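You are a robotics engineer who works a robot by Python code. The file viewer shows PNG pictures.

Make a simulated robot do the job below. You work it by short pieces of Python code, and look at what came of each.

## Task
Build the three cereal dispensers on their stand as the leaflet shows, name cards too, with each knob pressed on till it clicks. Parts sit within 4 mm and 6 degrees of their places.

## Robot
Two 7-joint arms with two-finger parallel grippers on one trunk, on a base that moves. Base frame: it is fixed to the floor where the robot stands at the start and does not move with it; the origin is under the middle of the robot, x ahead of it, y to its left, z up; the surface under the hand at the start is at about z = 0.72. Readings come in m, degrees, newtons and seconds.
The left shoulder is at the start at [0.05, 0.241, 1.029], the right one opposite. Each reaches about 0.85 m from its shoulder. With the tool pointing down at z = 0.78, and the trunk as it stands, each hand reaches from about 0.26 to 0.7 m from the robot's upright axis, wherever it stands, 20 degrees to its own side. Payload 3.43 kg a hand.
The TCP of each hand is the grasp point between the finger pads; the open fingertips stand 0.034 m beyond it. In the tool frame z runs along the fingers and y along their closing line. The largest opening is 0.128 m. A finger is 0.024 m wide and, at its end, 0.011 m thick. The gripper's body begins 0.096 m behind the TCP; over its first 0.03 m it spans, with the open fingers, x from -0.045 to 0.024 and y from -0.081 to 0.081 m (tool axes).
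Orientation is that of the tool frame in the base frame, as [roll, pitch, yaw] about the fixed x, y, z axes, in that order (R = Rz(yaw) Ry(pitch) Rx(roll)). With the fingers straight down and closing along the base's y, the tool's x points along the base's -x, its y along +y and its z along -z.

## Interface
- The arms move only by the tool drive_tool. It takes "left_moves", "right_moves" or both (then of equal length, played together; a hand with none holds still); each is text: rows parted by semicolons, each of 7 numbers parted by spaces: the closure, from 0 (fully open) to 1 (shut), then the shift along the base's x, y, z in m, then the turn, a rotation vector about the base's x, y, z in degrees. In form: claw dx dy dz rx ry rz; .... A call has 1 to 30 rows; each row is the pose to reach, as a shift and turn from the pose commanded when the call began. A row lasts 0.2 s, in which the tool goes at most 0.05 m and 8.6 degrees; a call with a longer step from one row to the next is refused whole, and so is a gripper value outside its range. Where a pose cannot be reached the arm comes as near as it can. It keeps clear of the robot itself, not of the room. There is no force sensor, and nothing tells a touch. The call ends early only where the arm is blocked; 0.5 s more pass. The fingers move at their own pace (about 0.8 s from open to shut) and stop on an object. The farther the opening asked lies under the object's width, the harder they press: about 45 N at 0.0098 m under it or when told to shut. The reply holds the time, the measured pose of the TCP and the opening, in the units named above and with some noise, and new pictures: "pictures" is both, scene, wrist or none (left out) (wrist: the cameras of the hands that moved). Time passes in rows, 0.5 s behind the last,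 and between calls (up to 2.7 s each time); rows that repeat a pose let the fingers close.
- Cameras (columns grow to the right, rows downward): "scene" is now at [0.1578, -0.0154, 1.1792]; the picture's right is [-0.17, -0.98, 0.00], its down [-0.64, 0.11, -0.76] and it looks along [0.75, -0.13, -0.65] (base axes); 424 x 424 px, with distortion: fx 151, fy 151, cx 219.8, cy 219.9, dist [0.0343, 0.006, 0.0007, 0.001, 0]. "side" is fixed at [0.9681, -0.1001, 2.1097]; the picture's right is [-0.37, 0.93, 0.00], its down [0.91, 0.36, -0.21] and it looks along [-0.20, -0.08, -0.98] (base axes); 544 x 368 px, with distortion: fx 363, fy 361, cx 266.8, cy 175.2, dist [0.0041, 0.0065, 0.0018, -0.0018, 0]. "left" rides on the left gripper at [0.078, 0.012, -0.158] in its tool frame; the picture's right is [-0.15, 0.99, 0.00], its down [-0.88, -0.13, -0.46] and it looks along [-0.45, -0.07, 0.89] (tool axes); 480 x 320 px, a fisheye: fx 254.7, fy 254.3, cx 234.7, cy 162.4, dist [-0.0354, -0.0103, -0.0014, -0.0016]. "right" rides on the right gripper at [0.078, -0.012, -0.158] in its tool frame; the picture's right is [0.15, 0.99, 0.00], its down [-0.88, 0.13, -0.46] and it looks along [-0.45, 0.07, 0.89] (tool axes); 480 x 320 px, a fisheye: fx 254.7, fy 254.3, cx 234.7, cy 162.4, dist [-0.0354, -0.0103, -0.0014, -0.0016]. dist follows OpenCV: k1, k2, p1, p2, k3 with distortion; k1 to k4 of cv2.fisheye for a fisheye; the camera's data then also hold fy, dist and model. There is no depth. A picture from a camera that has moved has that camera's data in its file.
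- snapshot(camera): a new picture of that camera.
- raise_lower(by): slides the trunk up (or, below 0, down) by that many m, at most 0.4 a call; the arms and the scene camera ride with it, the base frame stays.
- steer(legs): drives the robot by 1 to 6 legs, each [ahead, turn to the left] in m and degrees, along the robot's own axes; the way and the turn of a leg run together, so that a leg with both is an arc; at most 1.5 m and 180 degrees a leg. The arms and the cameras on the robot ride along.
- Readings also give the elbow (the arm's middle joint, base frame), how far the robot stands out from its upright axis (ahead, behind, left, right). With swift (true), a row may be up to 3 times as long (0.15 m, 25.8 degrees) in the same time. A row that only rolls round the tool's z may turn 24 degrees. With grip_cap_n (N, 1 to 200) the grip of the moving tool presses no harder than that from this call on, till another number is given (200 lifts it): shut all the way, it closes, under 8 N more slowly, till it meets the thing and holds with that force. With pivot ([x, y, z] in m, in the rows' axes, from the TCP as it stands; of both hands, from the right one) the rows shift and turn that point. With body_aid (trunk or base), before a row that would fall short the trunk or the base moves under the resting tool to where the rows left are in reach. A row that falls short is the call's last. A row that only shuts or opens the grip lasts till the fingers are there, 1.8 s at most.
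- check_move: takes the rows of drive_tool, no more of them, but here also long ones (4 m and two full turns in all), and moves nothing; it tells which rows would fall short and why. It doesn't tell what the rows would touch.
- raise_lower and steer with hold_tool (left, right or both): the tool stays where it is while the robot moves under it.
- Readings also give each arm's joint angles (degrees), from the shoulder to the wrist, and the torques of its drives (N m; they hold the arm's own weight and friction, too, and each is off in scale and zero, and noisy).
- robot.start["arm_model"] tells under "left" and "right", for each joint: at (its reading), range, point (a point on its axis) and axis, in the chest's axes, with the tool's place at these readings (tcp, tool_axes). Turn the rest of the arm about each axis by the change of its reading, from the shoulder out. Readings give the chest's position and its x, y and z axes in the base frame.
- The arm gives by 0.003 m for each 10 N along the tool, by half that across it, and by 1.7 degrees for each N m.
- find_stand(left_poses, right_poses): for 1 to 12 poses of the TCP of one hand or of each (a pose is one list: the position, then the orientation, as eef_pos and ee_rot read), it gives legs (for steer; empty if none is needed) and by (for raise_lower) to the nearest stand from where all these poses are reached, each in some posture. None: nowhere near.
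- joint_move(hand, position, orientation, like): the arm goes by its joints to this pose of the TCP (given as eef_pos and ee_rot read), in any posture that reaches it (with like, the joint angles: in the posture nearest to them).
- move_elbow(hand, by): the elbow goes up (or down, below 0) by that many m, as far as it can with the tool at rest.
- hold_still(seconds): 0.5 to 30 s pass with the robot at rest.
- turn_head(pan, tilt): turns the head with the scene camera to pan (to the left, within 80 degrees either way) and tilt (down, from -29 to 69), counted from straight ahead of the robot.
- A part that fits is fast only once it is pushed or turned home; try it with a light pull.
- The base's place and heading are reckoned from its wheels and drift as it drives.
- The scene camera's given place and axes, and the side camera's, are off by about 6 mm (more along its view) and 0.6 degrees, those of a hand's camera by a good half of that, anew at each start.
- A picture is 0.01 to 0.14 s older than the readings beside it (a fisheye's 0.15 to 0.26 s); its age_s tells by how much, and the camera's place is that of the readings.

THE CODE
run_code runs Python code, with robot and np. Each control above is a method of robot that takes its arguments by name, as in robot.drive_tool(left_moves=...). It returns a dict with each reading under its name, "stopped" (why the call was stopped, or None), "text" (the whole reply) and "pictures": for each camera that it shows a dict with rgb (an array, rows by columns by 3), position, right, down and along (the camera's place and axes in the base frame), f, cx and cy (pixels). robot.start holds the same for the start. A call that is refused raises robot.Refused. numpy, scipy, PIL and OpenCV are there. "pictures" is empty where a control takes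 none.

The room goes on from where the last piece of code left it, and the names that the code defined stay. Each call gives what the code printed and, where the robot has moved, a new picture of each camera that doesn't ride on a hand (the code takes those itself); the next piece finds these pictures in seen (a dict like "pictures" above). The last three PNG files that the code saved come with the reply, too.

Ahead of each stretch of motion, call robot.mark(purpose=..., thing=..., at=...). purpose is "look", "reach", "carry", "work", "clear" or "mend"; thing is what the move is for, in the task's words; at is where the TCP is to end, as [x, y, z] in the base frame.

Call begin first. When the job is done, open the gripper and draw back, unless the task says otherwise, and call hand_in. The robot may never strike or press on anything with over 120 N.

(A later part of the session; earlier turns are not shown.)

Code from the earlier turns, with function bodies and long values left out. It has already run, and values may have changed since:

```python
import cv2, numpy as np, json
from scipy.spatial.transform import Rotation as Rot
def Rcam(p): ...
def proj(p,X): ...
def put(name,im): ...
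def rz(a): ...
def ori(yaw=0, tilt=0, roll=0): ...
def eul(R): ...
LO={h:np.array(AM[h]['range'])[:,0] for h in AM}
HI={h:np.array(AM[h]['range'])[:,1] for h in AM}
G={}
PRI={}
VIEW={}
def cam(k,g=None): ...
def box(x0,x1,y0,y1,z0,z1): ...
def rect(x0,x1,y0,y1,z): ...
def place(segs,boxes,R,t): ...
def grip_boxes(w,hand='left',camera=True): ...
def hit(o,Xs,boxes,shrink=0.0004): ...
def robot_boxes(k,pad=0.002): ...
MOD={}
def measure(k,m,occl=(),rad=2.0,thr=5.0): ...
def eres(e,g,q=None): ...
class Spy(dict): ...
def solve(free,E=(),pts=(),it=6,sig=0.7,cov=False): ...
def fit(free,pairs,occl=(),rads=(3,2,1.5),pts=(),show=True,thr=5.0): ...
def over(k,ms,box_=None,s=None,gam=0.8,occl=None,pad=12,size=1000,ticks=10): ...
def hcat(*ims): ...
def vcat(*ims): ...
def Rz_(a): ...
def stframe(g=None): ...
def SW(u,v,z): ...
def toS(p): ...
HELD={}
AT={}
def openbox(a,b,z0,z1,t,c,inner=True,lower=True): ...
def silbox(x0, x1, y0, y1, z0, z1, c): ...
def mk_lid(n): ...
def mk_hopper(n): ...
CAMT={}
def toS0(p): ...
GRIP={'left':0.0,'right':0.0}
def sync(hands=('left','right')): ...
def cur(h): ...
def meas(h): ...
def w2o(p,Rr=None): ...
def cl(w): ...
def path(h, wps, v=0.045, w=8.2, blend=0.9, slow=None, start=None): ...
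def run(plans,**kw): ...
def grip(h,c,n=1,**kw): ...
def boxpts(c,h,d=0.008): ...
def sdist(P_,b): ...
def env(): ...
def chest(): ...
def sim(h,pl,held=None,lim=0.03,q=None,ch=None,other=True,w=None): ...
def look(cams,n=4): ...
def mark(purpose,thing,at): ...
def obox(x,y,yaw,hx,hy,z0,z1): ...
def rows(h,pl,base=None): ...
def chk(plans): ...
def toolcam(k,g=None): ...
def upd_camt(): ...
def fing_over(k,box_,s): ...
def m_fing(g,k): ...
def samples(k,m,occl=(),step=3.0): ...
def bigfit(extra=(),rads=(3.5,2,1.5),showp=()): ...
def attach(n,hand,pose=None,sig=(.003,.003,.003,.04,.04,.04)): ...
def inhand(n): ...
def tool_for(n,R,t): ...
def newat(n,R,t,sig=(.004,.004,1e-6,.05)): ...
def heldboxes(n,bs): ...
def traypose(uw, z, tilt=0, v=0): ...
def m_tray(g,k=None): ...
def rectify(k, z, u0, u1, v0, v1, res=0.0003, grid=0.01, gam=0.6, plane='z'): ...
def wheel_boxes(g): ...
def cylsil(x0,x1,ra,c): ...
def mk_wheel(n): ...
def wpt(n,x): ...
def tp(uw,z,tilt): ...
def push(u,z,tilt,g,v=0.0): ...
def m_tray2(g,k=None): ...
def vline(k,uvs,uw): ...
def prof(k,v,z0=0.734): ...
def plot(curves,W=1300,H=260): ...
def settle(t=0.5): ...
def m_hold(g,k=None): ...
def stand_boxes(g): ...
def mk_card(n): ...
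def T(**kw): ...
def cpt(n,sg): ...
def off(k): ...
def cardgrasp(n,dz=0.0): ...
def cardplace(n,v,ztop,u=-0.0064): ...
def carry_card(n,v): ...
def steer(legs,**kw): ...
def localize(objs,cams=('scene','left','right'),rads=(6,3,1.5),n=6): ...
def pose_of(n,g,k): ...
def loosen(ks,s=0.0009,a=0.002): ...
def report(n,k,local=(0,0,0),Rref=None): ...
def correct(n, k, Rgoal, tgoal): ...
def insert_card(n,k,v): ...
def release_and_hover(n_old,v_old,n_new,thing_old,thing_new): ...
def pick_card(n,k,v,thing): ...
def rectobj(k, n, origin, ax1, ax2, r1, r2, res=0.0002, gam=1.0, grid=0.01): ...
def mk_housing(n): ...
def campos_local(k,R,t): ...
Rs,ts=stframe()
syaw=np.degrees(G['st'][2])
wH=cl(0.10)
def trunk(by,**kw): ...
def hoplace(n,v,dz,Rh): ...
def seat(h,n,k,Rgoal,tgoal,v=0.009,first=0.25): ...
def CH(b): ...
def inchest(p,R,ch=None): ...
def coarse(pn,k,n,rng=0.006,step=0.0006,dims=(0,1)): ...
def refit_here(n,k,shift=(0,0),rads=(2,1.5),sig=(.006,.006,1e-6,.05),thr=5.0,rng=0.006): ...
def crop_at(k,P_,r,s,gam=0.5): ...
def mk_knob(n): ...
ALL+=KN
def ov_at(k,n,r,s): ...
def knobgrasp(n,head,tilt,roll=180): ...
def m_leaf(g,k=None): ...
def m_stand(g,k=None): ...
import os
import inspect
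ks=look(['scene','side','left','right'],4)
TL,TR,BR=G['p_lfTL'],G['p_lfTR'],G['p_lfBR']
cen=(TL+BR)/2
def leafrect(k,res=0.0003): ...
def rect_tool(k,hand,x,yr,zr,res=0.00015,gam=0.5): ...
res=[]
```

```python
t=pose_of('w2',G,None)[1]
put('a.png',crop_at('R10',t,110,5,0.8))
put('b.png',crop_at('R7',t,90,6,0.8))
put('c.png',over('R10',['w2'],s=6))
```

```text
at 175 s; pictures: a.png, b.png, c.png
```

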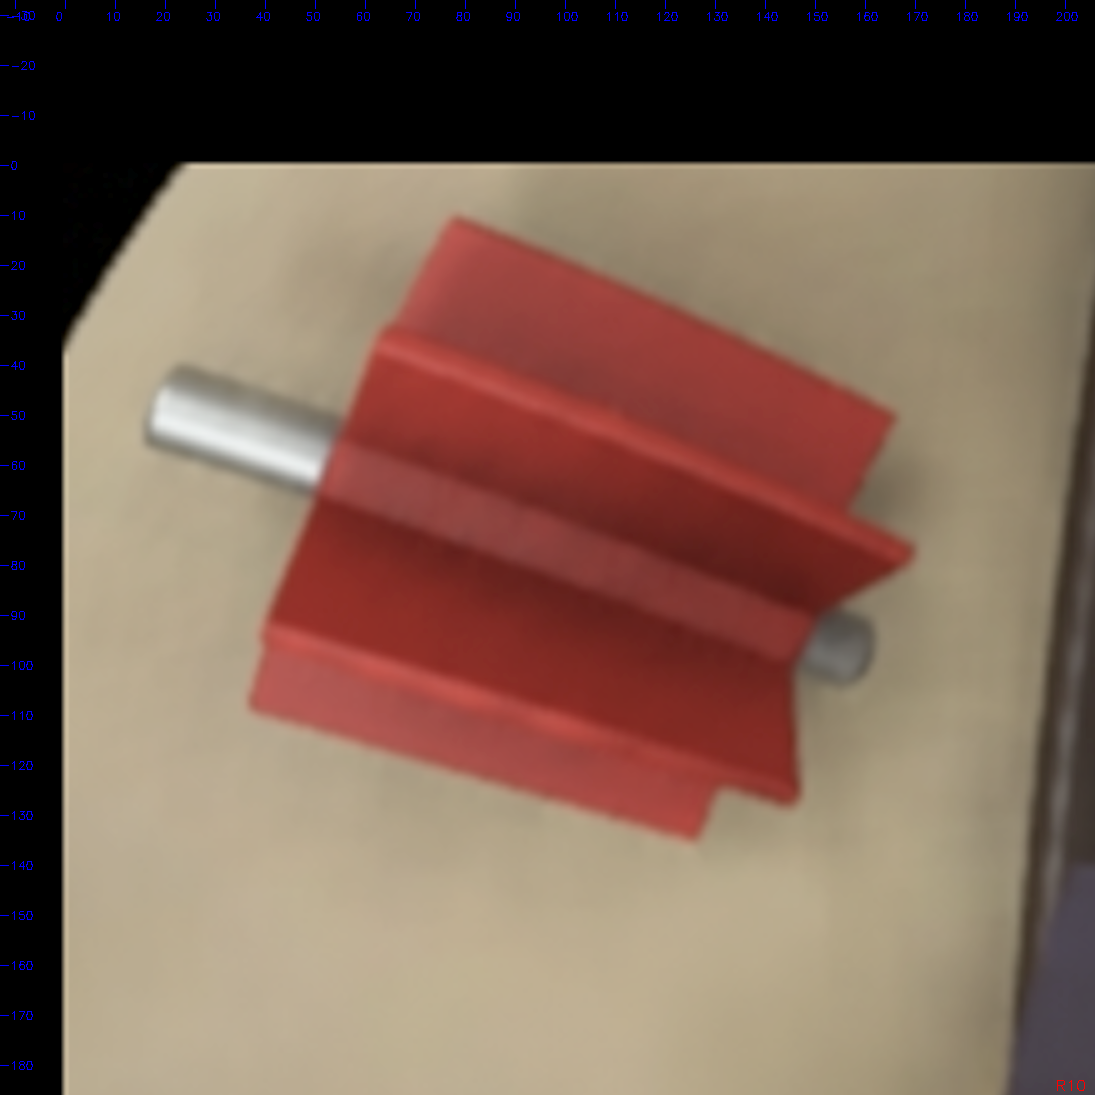

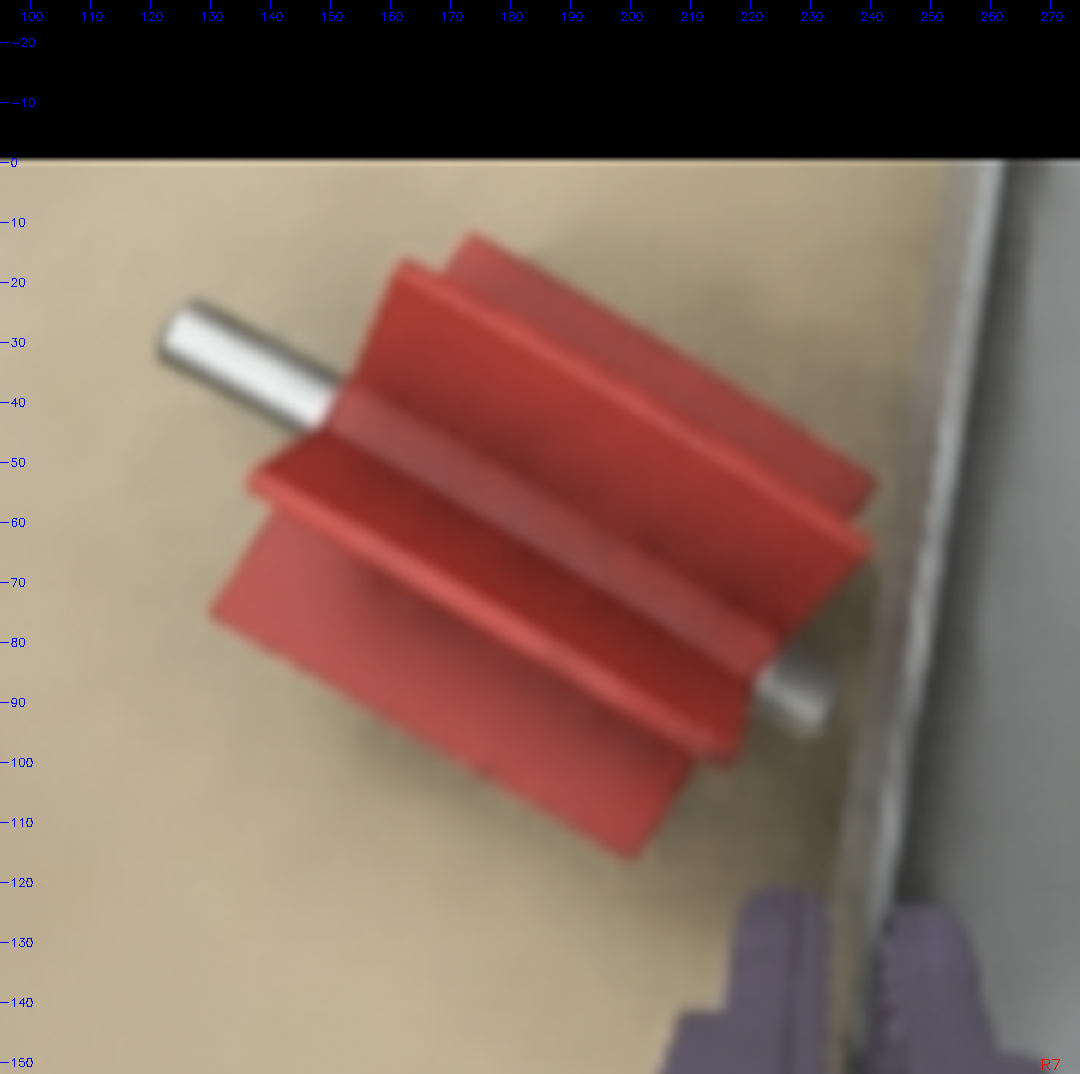

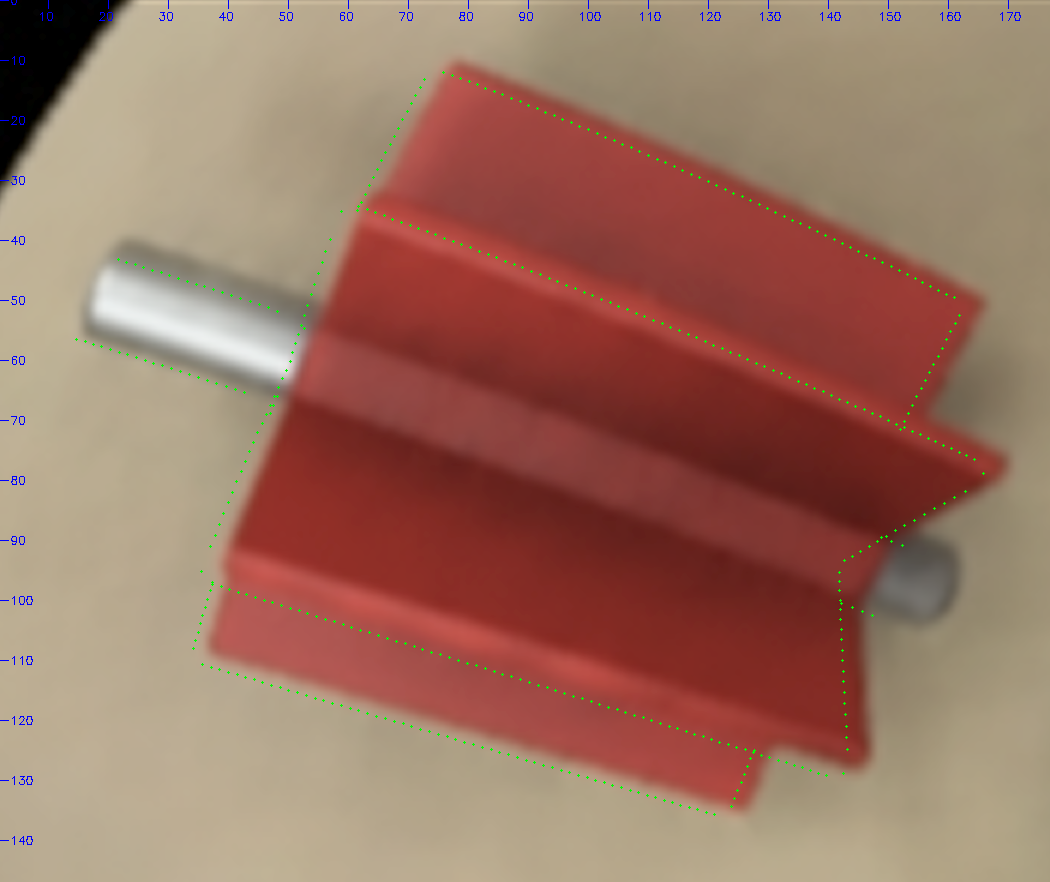

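```python
def wheelgrasp(n,tilt,roll=180,dep=0.013,flip=False):
    Rw,tw=pose_of(n,G,None); yaw=np.degrees(np.arctan2(Rw[1,0],Rw[0,0]))
    R=ori(yaw+(0 if flip else 180),tilt,roll); return tw+np.array([0,0,0.026])-R[:,2]*(0.034-dep),R
zAX=0.918
def wheelplace(v,tilt,dz=0,roll=180,dep=0.013,flip=False):
    R=ori(syaw+(180 if flip else 0),tilt,roll); return SW(G['hole'][0],v,zAX+dz)+np.array([0,0,0.026])-R[:,2]*(0.034-dep),R
Z=np.array([0,0,1.])
print(chest()[0],LO['left'],HI['left'],syaw)
cp,cR=chest(); th=np.degrees(np.arctan2(cR[1,0],cR[0,0])); print(th)
p0,R0=cur('left')
for zc in(1.14,1.21):
  for tilt in(0,10,20):
    ch=(np.array([cp[0],cp[1],zc]),cR); print('--- chest',zc,'tilt',tilt)
    pg,Rg=wheelgrasp('w1',tilt)
    pl=path('left',[(p0+Z*0.06,R0,0.2),(np.array([0.55,-0.08,1.0]),ori(-35,tilt,180),0.5),(pg+Z*0.08,Rg,0.6),(pg,Rg,0.6)])
    q=sim('left',pl,ch=ch,lim=0.02)
    pp,Rp=wheelplace(0.1348,tilt)
    pl=path('left',[(pg+Z*0.12,Rg,0.75),(np.array([0.57,-0.08,1.04]),ori(-25,tilt,180)),(pp+Z*0.06,Rp),(pp,Rp)],start=(pg,Rg))
    q=sim('left',pl,ch=ch,q=q,lim=0.02,w=0.032)
    pg,Rg=wheelgrasp('w2',tilt)
    pl=path('left',[(pp+Z*0.06,Rp,0.7),(np.array([0.55,-0.15,1.0]),ori(-15,tilt,180),0.6),(pg+Z*0.08,Rg,0.6),(pg,Rg,0.6)],start=(pp,Rp))
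    q=sim('left',pl,ch=ch,q=q,lim=0.02,w=0.05)
    pp,Rp=wheelplace(0,tilt)
    pl=path('left',[(pg+Z*0.12,Rg,0.75),(np.array([0.57,-0.2,1.04]),ori(-10,tilt,180)),(pp+Z*0.06,Rp),(pp,Rp)],start=(pg,Rg))
    q=sim('left',pl,ch=ch,q=q,lim=0.02,w=0.032)
```

```text
[ 0.1615 -0.1262  1.1389] [ -66.  -23. -147.    2. -164. -115. -172.] [170. 147. 147. 144. 164. 115. 172.] -2.144272537695301
-11.772573287295314
--- chest 1.14 tilt 0
left n 15 ikerr 0.0000@12 margin 0 j4@11 qend [86, 45, -115, 141, -114, 75, 39] el [0.53, 0.26, 1.11] | finger-w1 10@14
   max step [6, 2, 4, 7, 9, 2, 6] min [86, 32, -115, 107, -114, 75, 39] max [115, 46, -98, 144, -73, 87, 85]
left n 16 ikerr 0.0047@2 margin 0 j4@3 qend [106, 27, -103, 84, -75, 86, 64] el [0.55, 0.16, 1.21] | finger-w1 2@0
   max step [5, 3, 5, 9, 10, 3, 4] min [86, 27, -115, 83, -114, 75, 37] max [114, 48, -93, 144, -68, 93, 64]
left n 13 ikerr 0.0000@2 margin 25 j6@3 qend [91, 14, -112, 108, -96, 69, 81] el [0.57, 0.09, 1.14] | finger-w2 9@12
   max step [4, 3, 3, 7, 5, 4, 4] min [91, 14, -112, 83, -96, 69, 64] max [113, 27, -99, 112, -70, 91, 81]
left n 13 ikerr 0.0000@10 margin 23 j6@8 qend [103, 3, -101, 60, -73, 88, 66] el [0.56, 0.03, 1.21] | finger-w2 2@0, finger-hA 7@10
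   max step [4, 4, 4, 11, 6, 4, 5] min [91, 3, -112, 60, -96, 69, 65] max [112, 17, -94, 111, -69, 92, 81]
--- chest 1.14 tilt 10
left n 15 ikerr 0.0256@11 margin 0 j4@9 qend [85, 55, -118, 144, -124, 66, 36] el [0.5, 0.3, 1.12] | finger-w1 10@14
   max step [6, 4, 6, 6, 11, 4, 8] min [85, 32, -119, 107, -124, 65, 32] max [115, 55, -98, 144, -80, 82, 85]
left n 16 ikerr 0.0302@2 margin 0 j4@3 qend [109, 30, -105, 95, -84, 81, 73] el [0.55, 0.18, 1.23] | finger-w1 0@0
   max step [8, 4, 3, 9, 13, 2, 8] min [85, 30, -118, 95, -124, 66, 30] max [119, 55, -98, 144, -74, 85, 73]
left n 13 ikerr 0.0000@12 margin 23 j4@8 qend [92, 15, -114, 117, -110, 69, 93] el [0.57, 0.1, 1.14] | finger-w2 9@11
   max step [5, 3, 4, 6, 7, 3, 4] min [92, 15, -114, 95, -110, 68, 72] max [115, 30, -99, 121, -78, 86, 94]
left n 13 ikerr 0.0000@0 margin 24 j4@3 qend [105, 6, -101, 74, -83, 83, 76] el [0.56, 0.05, 1.22] | finger-w2 1@0, finger-hA 7@10
   max step [4, 3, 4, 10, 7, 3, 4] min [92, 6, -114, 73, -110, 69, 75] max [113, 19, -94, 121, -77, 88, 93]
--- chest 1.14 tilt 20
left n 15 ikerr 0.0442@11 margin 0 j4@8 qend [90, 64, -130, 144, -133, 50, 32] el [0.46, 0.33, 1.13] | finger-w1 9@14
   max step [6, 5, 10, 7, 14, 7, 12] min [90, 32, -131, 107, -133, 49, 23] max [116, 64, -98, 144, -89, 81, 85]
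left n 16 ikerr 0.0509@3 margin 0 j4@3 qend [119, 29, -117, 106, -89, 70, 84] el [0.53, 0.18, 1.27] | finger-w1 0@0
   max step [15, 5, 5, 8, 17, 4, 12] min [90, 29, -138, 105, -133, 49, 19] max [145, 64, -117, 144, -76, 70, 84]
left n 13 ikerr 0.0000@11 margin 15 j4@8 qend [93, 13, -119, 124, -125, 70, 108] el [0.57, 0.09, 1.15] | finger-w2 9@12
   max step [6, 3, 4, 6, 8, 3, 4] min [93, 13, -120, 105, -125, 69, 82] max [122, 30, -104, 129, -85, 77, 108]
left n 13 ikerr 0.0000@0 margin 16 j4@3 qend [107, 8, -103, 85, -93, 80, 87] el [0.56, 0.06, 1.22] | finger-w2 0@0, finger-hA 7@12
   max step [5, 3, 5, 9, 8, 3, 4] min [93, 8, -119, 84, -125, 70, 85] max [116, 18, -95, 129, -86, 86, 108]
--- chest 1.21 tilt 0
left n 15 ikerr 0.0000@11 margin 5 j4@11 qend [75, 43, -119, 133, -126, 71, 39] el [0.52, 0.25, 1.14] | finger-w1 10@14
   max step [7, 2, 4, 6, 9, 5, 6] min [75, 31, -119, 107, -126, 71, 39] max [111, 44, -103, 139, -83, 80, 90]
left n 16 ikerr 0.0000@3 margin 2 j4@3 qend [96, 28, -100, 85, -84, 83, 66] el [0.56, 0.17, 1.23] | finger-w1 2@0
   max step [5, 3, 5, 10, 8, 3, 4] min [75, 28, -119, 85, -126, 71, 38] max [103, 47, -93, 142, -79, 90, 66]
left n 13 ikerr 0.0000@12 margin 28 j6@3 qend [79, 14, -112, 102, -106, 69, 79] el [0.56, 0.09, 1.14] | finger-w2 9@12
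   max step [5, 3, 3, 7, 5, 3, 4] min [79, 14, -112, 85, -106, 69, 66] max [102, 28, -98, 111, -80, 88, 81]
left n 13 ikerr 0.0000@10 margin 26 j6@8 qend [94, 4, -99, 62, -82, 84, 67] el [0.56, 0.04, 1.23] | finger-w2 2@0, finger-hA 7@10
   max step [4, 4, 4, 11, 5, 3, 5] min [79, 4, -112, 62, -106, 69, 67] max [102, 17, -94, 109, -79, 89, 82]
--- chest 1.21 tilt 10
left n 15 ikerr 0.0061@10 margin 0 j4@10 qend [70, 54, -117, 137, -138, 64, 36] el [0.49, 0.3, 1.13] | finger-w1 10@14
   max step [7, 3, 4, 5, 10, 5, 7] min [70, 31, -120, 107, -138, 63, 36] max [111, 55, -104, 144, -92, 76, 90]
left n 16 ikerr 0.0192@3 margin 0 j4@3 qend [95, 31, -99, 96, -96, 81, 75] el [0.56, 0.19, 1.23] | finger-w1 0@0
   max step [6, 3, 4, 9, 11, 3, 8] min [69, 31, -117, 96, -138, 64, 32] max [101, 57, -91, 144, -89, 88, 75]
left n 13 ikerr 0.0000@12 margin 25 j4@7 qend [78, 15, -114, 110, -122, 70, 91] el [0.56, 0.1, 1.14] | finger-w2 9@11
   max step [5, 3, 4, 6, 6, 3, 4] min [78, 15, -114, 96, -122, 70, 75] max [101, 31, -96, 119, -91, 85, 92]
left n 13 ikerr 0.0000@0 margin 25 j4@3 qend [95, 7, -100, 75, -93, 80, 78] el [0.57, 0.05, 1.23] | finger-w2 1@0, finger-hA 7@10
   max step [4, 3, 4, 10, 6, 3, 4] min [78, 7, -114, 75, -122, 70, 78] max [102, 18, -93, 119, -89, 88, 91]
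--- chest 1.21 tilt 20
left n 15 ikerr 0.0251@10 margin 0 j4@8 qend [65, 64, -119, 139, -150, 52, 34] el [0.45, 0.34, 1.14] | finger-w1 9@14
   max step [9, 4, 5, 7, 11, 5, 10] min [65, 31, -125, 107, -150, 52, 34] max [111, 64, -106, 144, -96, 76, 90]
left n 16 ikerr 0.0372@3 margin 0 j4@3 qend [96, 33, -102, 106, -108, 78, 86] el [0.55, 0.19, 1.24] | finger-w1 0@0
   max step [9, 4, 3, 9, 14, 4, 11] min [64, 33, -119, 106, -150, 52, 23] max [104, 68, -95, 144, -99, 83, 86]
left n 13 ikerr 0.0000@12 margin 17 j4@7 qend [76, 15, -118, 117, -138, 73, 102] el [0.56, 0.1, 1.13] | finger-w2 9@12
   max step [5, 3, 4, 6, 7, 2, 4] min [76, 15, -118, 106, -138, 72, 85] max [102, 33, -98, 127, -102, 83, 103]
left n 13 ikerr 0.0000@0 margin 18 j4@3 qend [95, 8, -101, 85, -104, 79, 89] el [0.57, 0.06, 1.24] | finger-w2 0@0, finger-hA 7@12
   max step [5, 3, 5, 10, 8, 3, 4] min [76, 8, -118, 85, -138, 73, 88] max [102, 18, -94, 126, -99, 88, 102]
at 175 s; pictures: none, as the robot has not moved
```

```python
WHB=[box(-.0316,.0316,-.03,.03,-.001,.001),box(-.0316,.0316,-.016,.016,-.0263,.0263),box(-.041,.06,-.004,.004,-.004,.004)]
for tilt in(-10,-15):
    ch=None; print('--- tilt',tilt)
    pg,Rg=wheelgrasp('w1',tilt)
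    pl=path('left',[(p0+Z*0.055-R0[:,2]*0.0,R0,0.2),(np.array([0.56,-0.08,1.0]),ori(-30,5,180),0.5),(pg-Rg[:,2]*0.07,Rg,0.6),(pg,Rg,0.6)])
    q=sim('left',pl,ch=ch,lim=0.02); chk({'left':pl})
    pp,Rp=wheelplace(0.1348,tilt)
    pl=path('left',[(pg-Rg[:,2]*0.05,Rg,0.75),(np.array([0.54,-0.07,1.02]),ori(-35,tilt,180)),(pp+Z*0.075,Rp),(pp,Rp)],start=(pg,Rg))
    q=sim('left',pl,ch=ch,q=q,lim=0.02,w=0.032)
    for t2 in (0,15):
        pg2,Rg2=wheelgrasp('w2',t2)
        pl=path('left',[(pp+Z*0.06,Rp,0.7),(np.array([0.55,-0.15,1.0]),ori(-15,t2,180),0.6),(pg2+Z*0.08,Rg2,0.6),(pg2,Rg2,0.6)],start=(pp,Rp))
        q2=sim('left',pl,ch=ch,q=q,lim=0.02,w=0.05)
        pp2,Rp2=wheelplace(0,t2)
        pl=path('left',[(pg2+Z*0.12,Rg2,0.75),(np.array([0.57,-0.2,1.04]),ori(-10,t2,180)),(pp2+Z*0.06,Rp2),(pp2,Rp2)],start=(pg2,Rg2))
        q2=sim('left',pl,ch=ch,q=q2,lim=0.02,w=0.032)
```

```text
--- tilt -10
left n 15 ikerr 0.0000@13 margin 9 j4@11 qend [89, 35, -116, 133, -102, 79, 41] el [0.55, 0.2, 1.13] | finger-w1 10@14
   max step [4, 2, 4, 3, 7, 2, 6] min [89, 32, -116, 107, -102, 76, 41] max [115, 40, -99, 135, -75, 85, 85]
check: every row is in reach
left n 14 ikerr 0.0000@0 margin 16 j4@3 qend [105, 22, -105, 70, -65, 92, 55] el [0.56, 0.14, 1.21] | finger-w1 0@0
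   max step [4, 4, 5, 11, 9, 3, 3] min [89, 22, -116, 69, -102, 79, 40] max [113, 37, -97, 134, -62, 99, 55]
left n 13 ikerr 0.0000@1 margin 23 j6@3 qend [93, 13, -113, 108, -95, 68, 81] el [0.57, 0.09, 1.15] | finger-w2 9@12
   max step [4, 3, 3, 10, 5, 4, 6] min [93, 13, -113, 70, -95, 67, 55] max [114, 25, -101, 112, -63, 95, 81]
left n 13 ikerr 0.0000@10 margin 23 j6@8 qend [104, 3, -102, 60, -73, 87, 65] el [0.56, 0.03, 1.21] | finger-w2 2@0, finger-hA 7@10
   max step [4, 4, 4, 11, 5, 4, 5] min [93, 3, -113, 59, -95, 68, 65] max [113, 17, -95, 111, -68, 92, 81]
left n 13 ikerr 0.0000@12 margin 19 j4@8 qend [94, 14, -117, 121, -117, 68, 101] el [0.57, 0.09, 1.15] | finger-w2 9@11
   max step [5, 3, 4, 14, 8, 6, 9] min [94, 13, -118, 70, -117, 67, 55] max [118, 28, -102, 125, -64, 95, 101]
left n 13 ikerr 0.0000@0 margin 20 j4@3 qend [106, 7, -102, 80, -87, 81, 81] el [0.56, 0.06, 1.22] | finger-w2 0@0, finger-hA 7@10
   max step [4, 3, 5, 10, 7, 3, 4] min [94, 7, -117, 79, -117, 68, 80] max [115, 19, -95, 125, -81, 86, 101]
--- tilt -15
left n 15 ikerr 0.0000@14 margin 14 j4@11 qend [90, 30, -116, 129, -97, 81, 40] el [0.56, 0.18, 1.13] | finger-w1 9@14
   max step [4, 3, 4, 3, 6, 2, 6] min [90, 29, -116, 107, -97, 76, 40] max [115, 39, -99, 130, -75, 85, 85]
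check: every row is in reach
left n 14 ikerr 0.0000@10 margin 13 j6@9 qend [104, 19, -107, 63, -61, 95, 51] el [0.56, 0.12, 1.21] | finger-w1 0@0
   max step [4, 4, 5, 12, 8, 3, 2] min [90, 19, -116, 61, -97, 81, 40] max [114, 33, -99, 130, -58, 102, 51]
left n 13 ikerr 0.0000@1 margin 22 j6@3 qend [94, 13, -114, 108, -94, 67, 81] el [0.57, 0.09, 1.15] | finger-w2 9@12
   max step [5, 3, 3, 12, 6, 5, 7] min [94, 13, -114, 62, -94, 66, 51] max [116, 24, -103, 112, -59, 98, 81]
left n 13 ikerr 0.0000@10 margin 23 j6@8 qend [104, 3, -102, 60, -72, 87, 65] el [0.55, 0.03, 1.21] | finger-w2 2@0, finger-hA 7@10
   max step [4, 4, 4, 11, 5, 4, 5] min [94, 3, -114, 59, -94, 67, 65] max [113, 17, -96, 111, -67, 92, 81]
left n 13 ikerr 0.0000@12 margin 19 j4@8 qend [95, 13, -118, 121, -117, 66, 102] el [0.57, 0.09, 1.16] | finger-w2 9@12
   max step [5, 3, 4, 15, 8, 7, 9] min [95, 13, -119, 62, -117, 66, 51] max [120, 27, -104, 125, -60, 98, 102]
left n 13 ikerr 0.0000@0 margin 20 j4@3 qend [107, 7, -103, 80, -87, 80, 81] el [0.56, 0.06, 1.22] | finger-w2 0@0, finger-hA 7@10
   max step [4, 3, 5, 10, 7, 3, 4] min [95, 7, -118, 79, -117, 66, 80] max [116, 18, -96, 125, -80, 86, 102]
at 175 s; pictures: scene, side
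```

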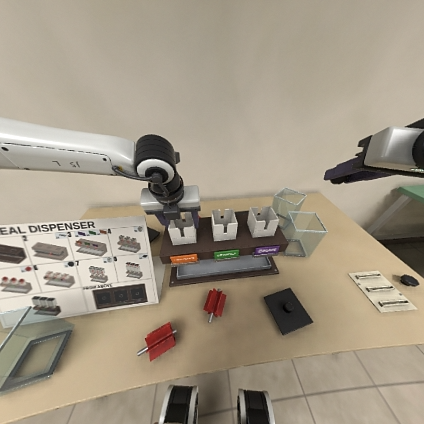

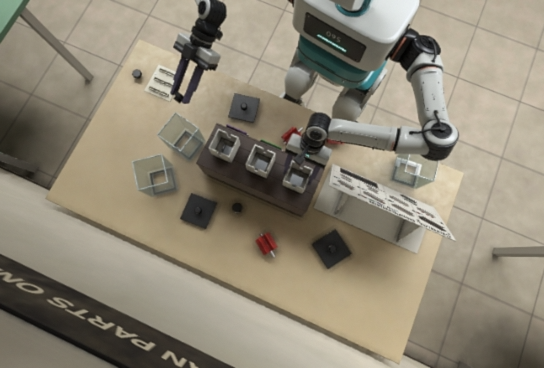

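```python
newat('hC',Rs,SW(G['hole'][0],0.1348,G['std'][0]-0.029),sig=(.002,.002,.001,.03))
print(HELD.keys(),wH)
p0,R0=cur('left'); tw1=-12; wW=cl(0.052)
pg,Rg=wheelgrasp('w1',tw1)
g0=GRIP['left']; GRIP['left']=wH
pl=[(p0,R0,wH)]+path('left',[(p0-R0[:,2]*0.065,R0,wH,0.03),(np.array([0.56,-0.08,0.99]),ori(-28,5,180),cl(0.085)),(pg-Rg[:,2]*0.05,Rg,wW)])
GRIP['left']=g0
pl.append(pl[-1])
sim('left',pl,lim=0.03); chk({'left':pl})
mark('clear','housing',p0-R0[:,2]*0.065)
run({'left':pl[:5]}) if False else None
for i,x in enumerate(pl): print(i,x[0].round(3),round(x[2],2))
```

```text
dict_keys(['kB']) 0.21875
left n 17 ikerr 0.0000@15 margin 11 j4@16 qend [96, 33, -111, 133, -91, 83, 40] el [0.56, 0.19, 1.16] | finger-hC 10@0, finger-hA 28@0
   max step [3, 2, 2, 3, 4, 2, 6] min [96, 32, -111, 107, -97, 76, 40] max [115, 40, -99, 133, -77, 84, 86]
check: every row is in reach
0 [ 0.681 -0.104  0.955] 0.22
1 [ 0.679 -0.104  0.961] 0.22
2 [ 0.672 -0.103  0.977] 0.22
3 [ 0.661 -0.102  0.998] 0.22
4 [ 0.644 -0.099  1.009] 0.23
5 [ 0.621 -0.094  1.006] 0.26
6 [ 0.596 -0.088  1.   ] 0.29
7 [ 0.572 -0.082  0.991] 0.32
8 [ 0.55  -0.076  0.975] 0.36
9 [ 0.531 -0.068  0.952] 0.4
10 [ 0.512 -0.06   0.928] 0.44
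11 [ 0.493 -0.053  0.904] 0.49
12 [ 0.474 -0.045  0.879] 0.53
13 [ 0.458 -0.038  0.858] 0.57
14 [ 0.448 -0.035  0.846] 0.59
15 [ 0.446 -0.034  0.843] 0.59
16 [ 0.446 -0.034  0.843] 0.59
at 175 s; pictures: scene, side
```

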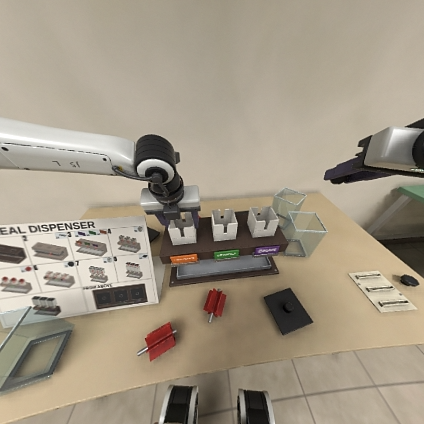

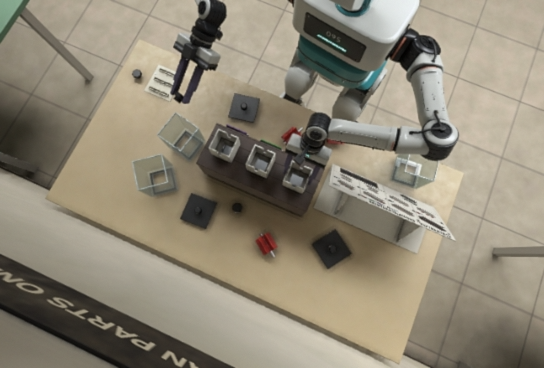

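```python
def release(h,thing,wopen,back,v=0.03,R=None):
    p0,R0=cur(h); g0=GRIP[h]; GRIP[h]=wopen
    pl=[(p0,R0,wopen)]+path(h,[(p0+back,R0 if R is None else R,wopen,v)],blend=0.5); GRIP[h]=g0
    mark('clear',thing,p0+back); return run({h:pl})
release('left','housing',wH,-R0[:,2]*0.055)
pl=path('left',[(np.array([0.57,-0.082,0.995]),ori(-28,5,180),cl(0.085)),(pg-Rg[:,2]*0.05,Rg,wW)]); pl.append(pl[-1])
sim('left',pl,lim=0.03)
mark('reach','paddle wheel',pg); run({'left':pl})
ks=look(['left','scene'],4); loosen(ks)
put('a.png',over(ks[0],['w1'],box_=(0,0,480,320),s=2.5))
put('b.png',over(ks[1],['hC','hA','hB'],s=7))
```

```text
left rows 5 at [ 0.6612 -0.1021  1.0071] err mm [0.2 0.8 0.7] deg [ 0.1 -0.2 -0.1] w 0.0997 q [117, 32, -105, 110, -90, 80, 86] el [0.53, 0.2, 1.26] t 177.1
["left joints allow a turn about the tool's z of: [250.0, -80.0]"]
left n 13 ikerr 0.0000@11 margin 11 j4@12 qend [96, 32, -111, 133, -90, 82, 40] el [0.55, 0.19, 1.16] | finger-hC 17@0
   max step [3, 2, 3, 3, 4, 1, 7] min [96, 32, -111, 110, -90, 80, 40] max [117, 39, -100, 133, -77, 84, 86]
left rows 13 at [ 0.4456 -0.0331  0.8453] err mm [-0.6  0.7  2. ] deg [-0.  -0.3 -0.2] w 0.0522 q [99, 31, -114, 134, -90, 80, 40] el [0.56, 0.19, 1.17] t 180.1
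["left joints allow a turn about the tool's z of: [210.0, -130.0]"]
['L42', 'S42']
at 180 s; pictures: scene, side, a.png, b.png
```

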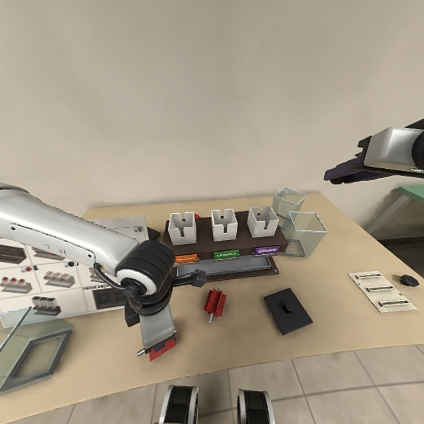

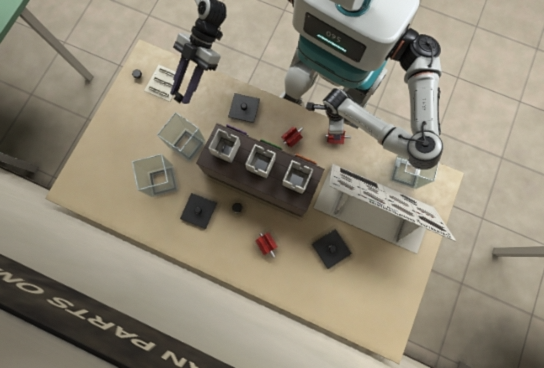

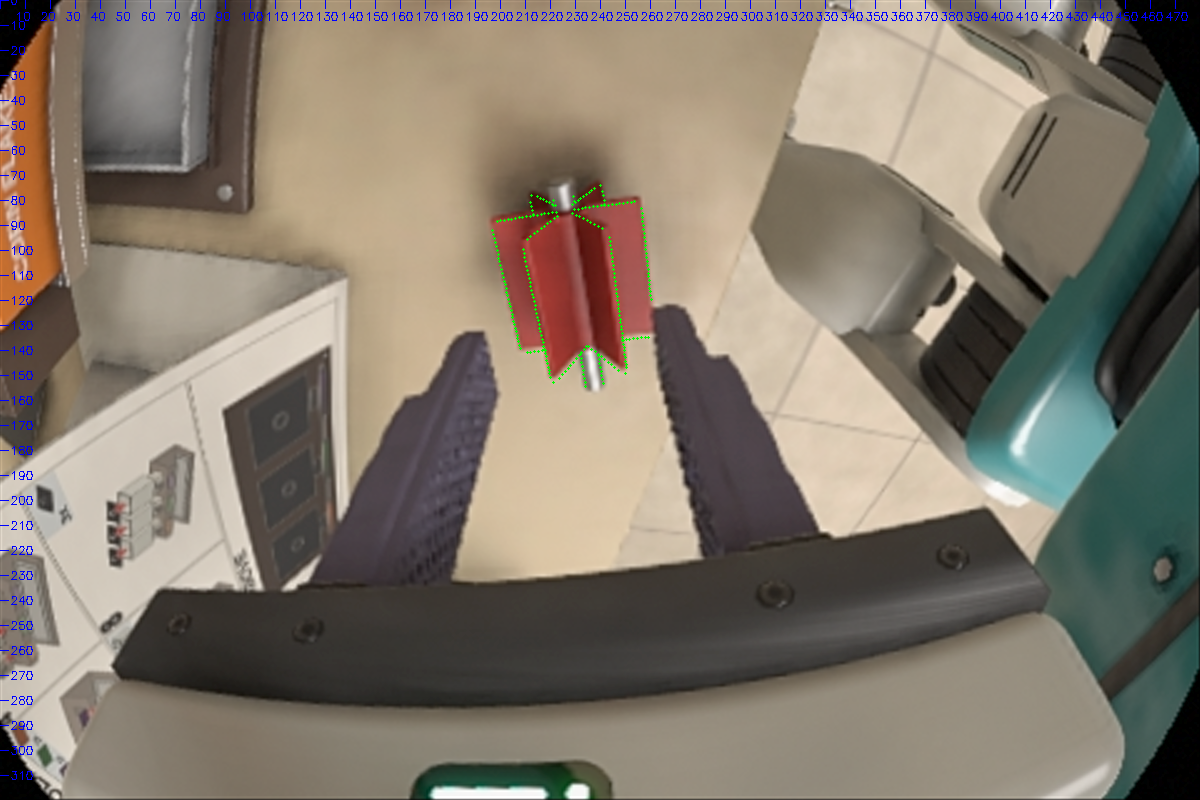

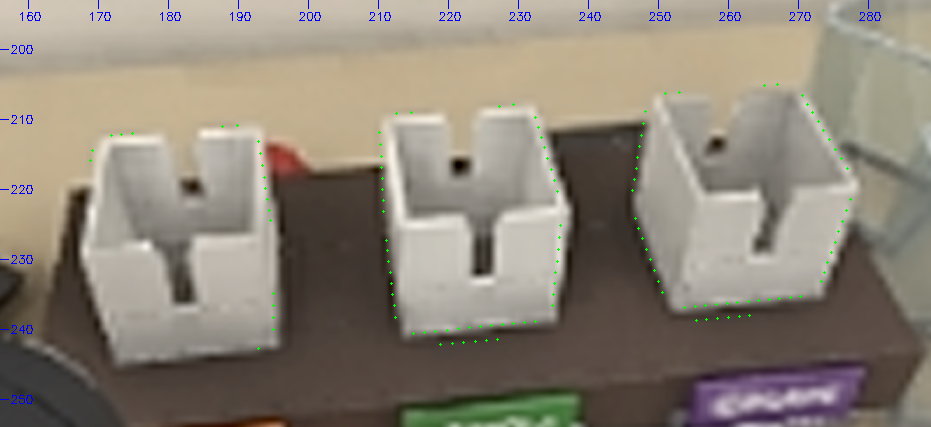

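```python
k='L42'
R_,t_=pose_of('w1',G,None); print(t_,G['w1'])
newat('w1',R_,np.array([t_[0],t_[1],G['zT'][0]+0.0263]),sig=(.004,.004,.0003,.05))
E=fit([AT['w1'],'v_'+k],[(k,'w1')],occl=ALL,rads=(2,1.5),thr=14)
print(off(k))
pg,Rg=wheelgrasp('w1',tw1); print(pg,cur('left')[0])
put('a.png',over(k,['w1'],s=9))
```

```text
[ 0.4415 -0.0198  0.7478] [ 0.4415 -0.0198  0.0268  1.8964]
at26_w1 [ 0.4415 -0.0198  0.0263  1.8964] sd [0.004  0.004  0.0003 0.05  ]
L42/w1:100,0.44
(array([-0.0004, -0.0016, -0.0027]), array([[ 1.    , -0.0008,  0.0049],
       [ 0.0008,  1.    ,  0.0006],
       [-0.0049, -0.0006,  1.    ]]))
[ 0.4429 -0.0239  0.7939] [ 0.4462 -0.0338  0.8433]
at 180 s; pictures: a.png
```

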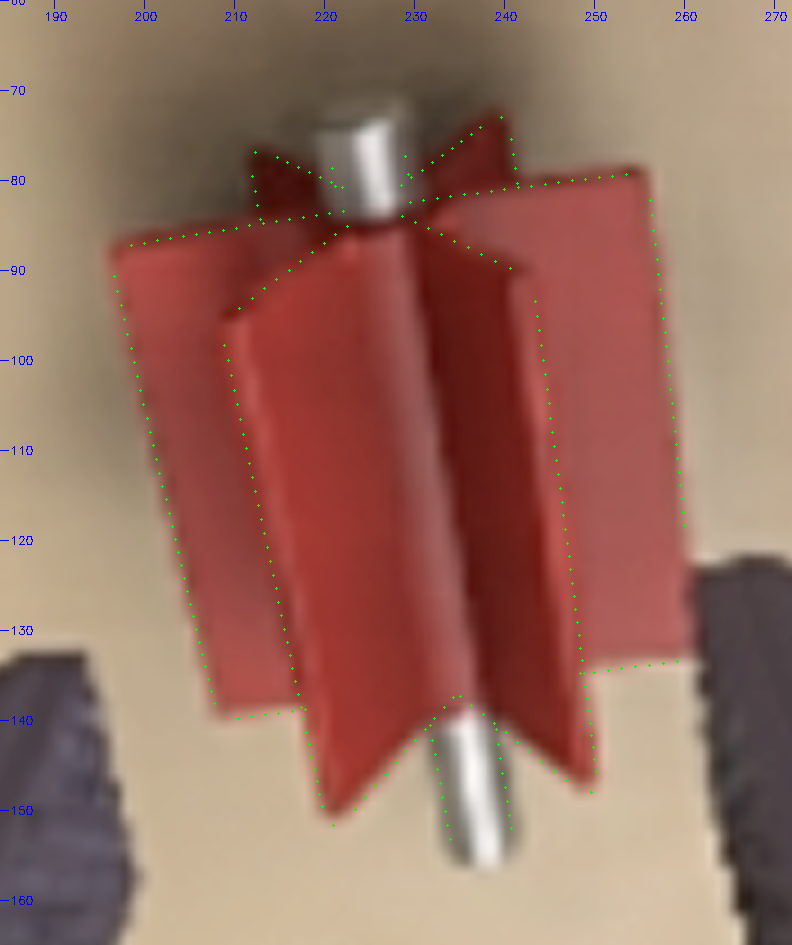

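```python
VIEW[k]['at']['w1']=AT['w1']
E=fit([AT['w1'],'v_'+k],[(k,'w1')],occl=ALL,rads=(2,1.5),thr=14)
print(off(k)[0])
Rw,tw=pose_of('w1',G,k)
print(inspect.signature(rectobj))
def rect3(k,o,ax1,ax2,r1,r2,res=0.0002,gam=0.8,grid=0.01,lab=True):
    aa,bb=np.meshgrid(np.arange(*r1,res),np.arange(*r2,res)[::-1])
    P_=(np.array(o)+aa[...,None]*np.array(ax1)+bb[...,None]*np.array(ax2)).reshape(-1,3)
    uv=proj(cam(k),P_).reshape(*aa.shape,2).astype(np.float32)
    im=np.clip(cv2.remap(VIEW[k]['img'],uv[...,0],uv[...,1],cv2.INTER_CUBIC),0,255); im=(255*(im/255)**gam).astype(np.uint8); ov=im.copy()
    if grid:
        for y in np.arange(np.ceil(r1[0]/grid),r1[1]/grid):
            c=int(round((y*grid-r1[0])/res)); cv2.line(ov,(c,0),(c,im.shape[0]),(0,255,0),1)
        for z in np.arange(np.ceil(r2[0]/grid),r2[1]/grid):
            c=im.shape[0]-1-int(round((z*grid-r2[0])/res)); cv2.line(ov,(0,c),(im.shape[1],c),(0,255,0),1)
        im=cv2.addWeighted(im,0.7,ov,0.3,0)
        for y in np.arange(np.ceil(r1[0]/grid),r1[1]/grid):
            c=int(round((y*grid-r1[0])/res)); cv2.putText(im,'%d'%round(y*grid*1000),(c+2,12),0,0.4,(0,0,255))
        for z in np.arange(np.ceil(r2[0]/grid),r2[1]/grid):
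            c=im.shape[0]-1-int(round((z*grid-r2[0])/res)); cv2.putText(im,'%d'%round(z*grid*1000),(2,c-2),0,0.4,(0,0,255))
    cv2.putText(im,k,(im.shape[1]-45,im.shape[0]-6),0,0.45,(255,0,0))
    return im
ims=[rect3(k,tw,Rw[:,0],Rw[:,1],(-.055,.075),(-.035,.035),0.00012,grid=0.005)]
R2,t2=pose_of('w2',G,'R10'); ims.append(rect3('R10',t2,R2[:,0],R2[:,1],(-.055,.075),(-.035,.035),0.00012,grid=0.005))
put('a.png',vcat(*ims))
```

```text
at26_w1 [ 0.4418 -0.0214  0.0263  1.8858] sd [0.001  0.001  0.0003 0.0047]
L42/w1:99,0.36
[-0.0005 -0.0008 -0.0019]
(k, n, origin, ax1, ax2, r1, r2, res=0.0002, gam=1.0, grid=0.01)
at 180 s; pictures: a.png
```

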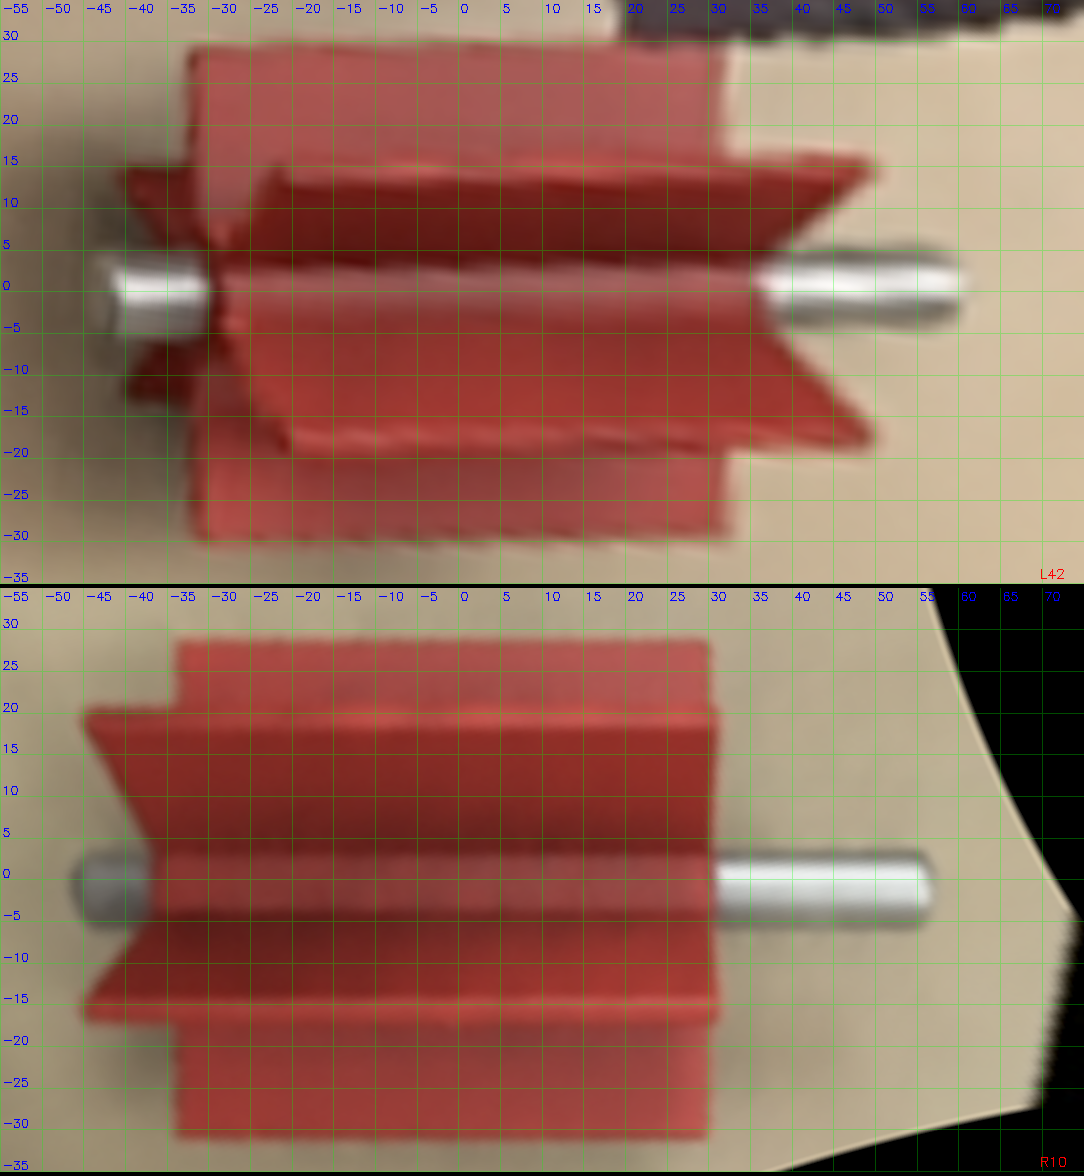

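```python
G['whd']=np.array([0.0298,0.032,0.001,0.0049,0.0595,0.043]); PRI['whd']=(G['whd'].copy(),np.array([.0005,.0005,.0003,.0003,.001,.001]))
E=fit([AT['w1'],'v_'+k],[(k,'w1')],occl=ALL,rads=(1.5,1.2),thr=14)
do,dR=off(k); print(do)
pg,Rg=wheelgrasp('w1',tw1); pg=pg+do; Rg=dR@Rg; print(pg,cur('left')[0])
pl=path('left',[(pg,Rg,cl(0.046),0.02)],blend=0.6)
sim('left',pl,lim=0.02)
pl.append((pg,Rg,1.0))
mark('reach','paddle wheel',pg); run({'left':pl},grip_cap_n=20)
settle()
ks=look(['left'],4); loosen(ks)
put('a.png',over(ks[0],['w1'],s=6,pad=40))
```

```text
at26_w1 [ 0.442  -0.0215  0.0263  1.8928] sd [0.001  0.001  0.0003 0.0043]
L42/w1:91,0.22
[-0.0006 -0.0009 -0.0021]
[ 0.4428 -0.0265  0.7918] [ 0.4462 -0.0338  0.8433]
left n 5 ikerr 0.0000@1 margin 13 j4@3 qend [90, 32, -117, 131, -100, 79, 40] el [0.56, 0.19, 1.13] | finger-w1 6@4
   max step [3, 0, 1, 1, 3, 1, 1] min [90, 31, -117, 131, -100, 79, 40] max [99, 32, -114, 134, -90, 80, 40]
left rows 6 at [ 0.4414 -0.0268  0.7933] err mm [-1.4 -0.3  1.5] deg [ 0.1 -0.  -0.1] w 0.0318 q [92, 31, -119, 131, -99, 77, 41] el [0.56, 0.18, 1.14] t 182.9
["left joints allow a turn about the tool's z of: [210.0, -130.0]"]
['L43']
at 183 s; pictures: scene, side, a.png
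```

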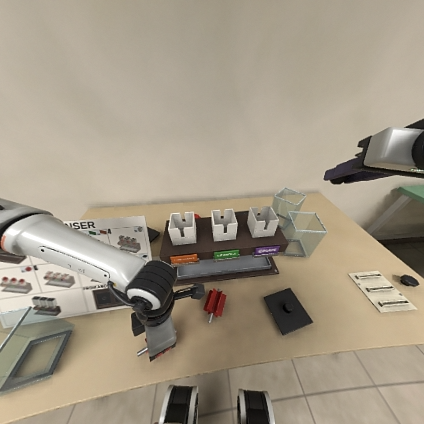

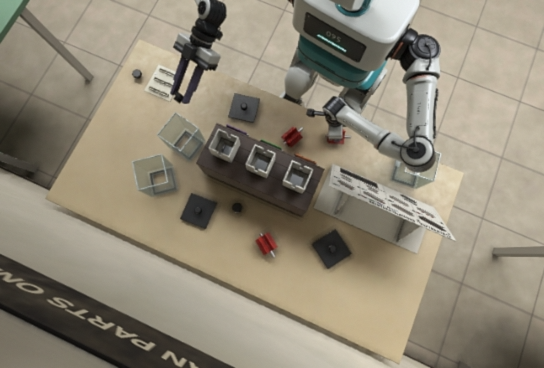

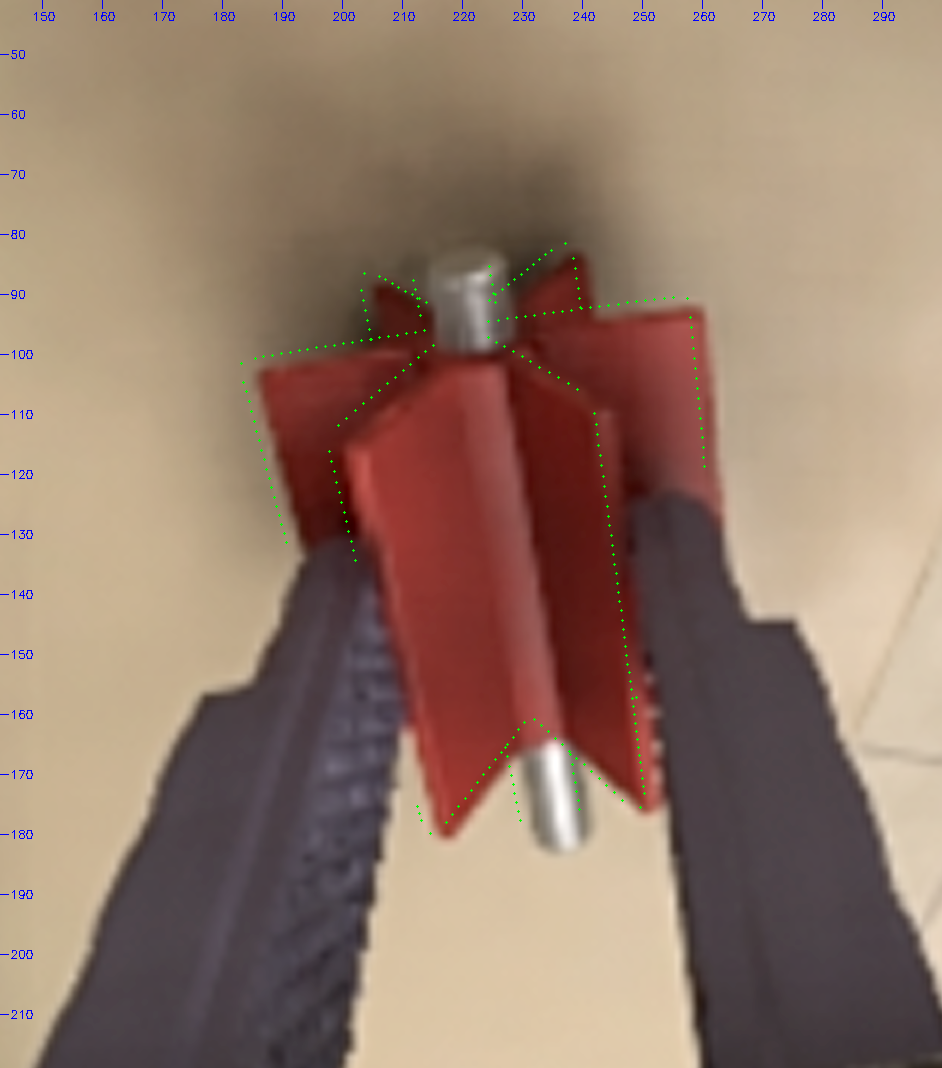

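```python
def attach_fit(n,h,k,rads=(4,2.5,1.5,1.2),thr=14,sig=(.002,.002,.0015,.03,.03,.03)):
    R_,t_=pose_of(n,G,None); p,R=cur(h); p=p-off(k)[0]
    tl=R.T@(t_-p); tl[1]=0
    attach(n,h,(R_,cur(h)[0]+R@tl),sig); VIEW[k]['held']=dict(HELD)
    E=fit([HELD[n][1]],[(k,n)],occl=ALL,rads=rads,thr=thr); return E
attach_fit('w1','left','L43'); print(inhand('w1'))
put('a.png',over('L43',['w1'],s=6,pad=20))
Rwp=Rs@rz(180)
def wgoal(v,dz=0,du=0): return Rwp,SW(G['hole'][0]+du,v,0.919+dz)
pp,Rp=tool_for('w1',*wgoal(0.1348,0.072)); print(pp,eul(Rp))
p0,R0=cur('left')
pl=path('left',[(p0+np.array([0.008,-0.012,0.05]),R0),(np.array([0.555,-0.075,1.035]),ori(-32,tw1,180)),(pp+Z*0.012,Rp),(pp,Rp,None,0.02)]); pl.append(pl[-1])
WHB=[box(-.032,.032,-.03,.03,-.001,.001),box(-.032,.032,-.016,.016,-.0263,.0263),box(-.043,.06,-.005,.005,-.005,.005)]
sim('left',pl,held=heldboxes('w1',WHB),w=0.032); chk({'left':pl})
```

```text
in27_w1 [-0.0015 -0.0001 -0.     -0.0018  0.0004  0.0032] sd [0.0002 0.0001 0.0006 0.0066 0.0114 0.0029]
L43/w1:69,0.18
(array([[-0.9776, -0.0041, -0.2105],
       [-0.0047,  1.    ,  0.0022],
       [ 0.2105,  0.0031, -0.9776]]), array([ 0.0044, -0.0001,  0.0461]))
[ 0.6978 -0.1018  1.037 ] [179.87, 12.15, -1.9]
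left n 14 ikerr 0.0000@11 margin 14 j6@10 qend [112, 19, -106, 61, -58, 100, 51] el [0.55, 0.12, 1.25] | held-table 8@0, held-hC 8@12
   max step [4, 4, 5, 11, 8, 3, 3] min [92, 19, -119, 61, -99, 77, 40] max [116, 34, -100, 131, -58, 101, 51]
check: every row is in reach
at 183 s; pictures: scene, side, a.png
```

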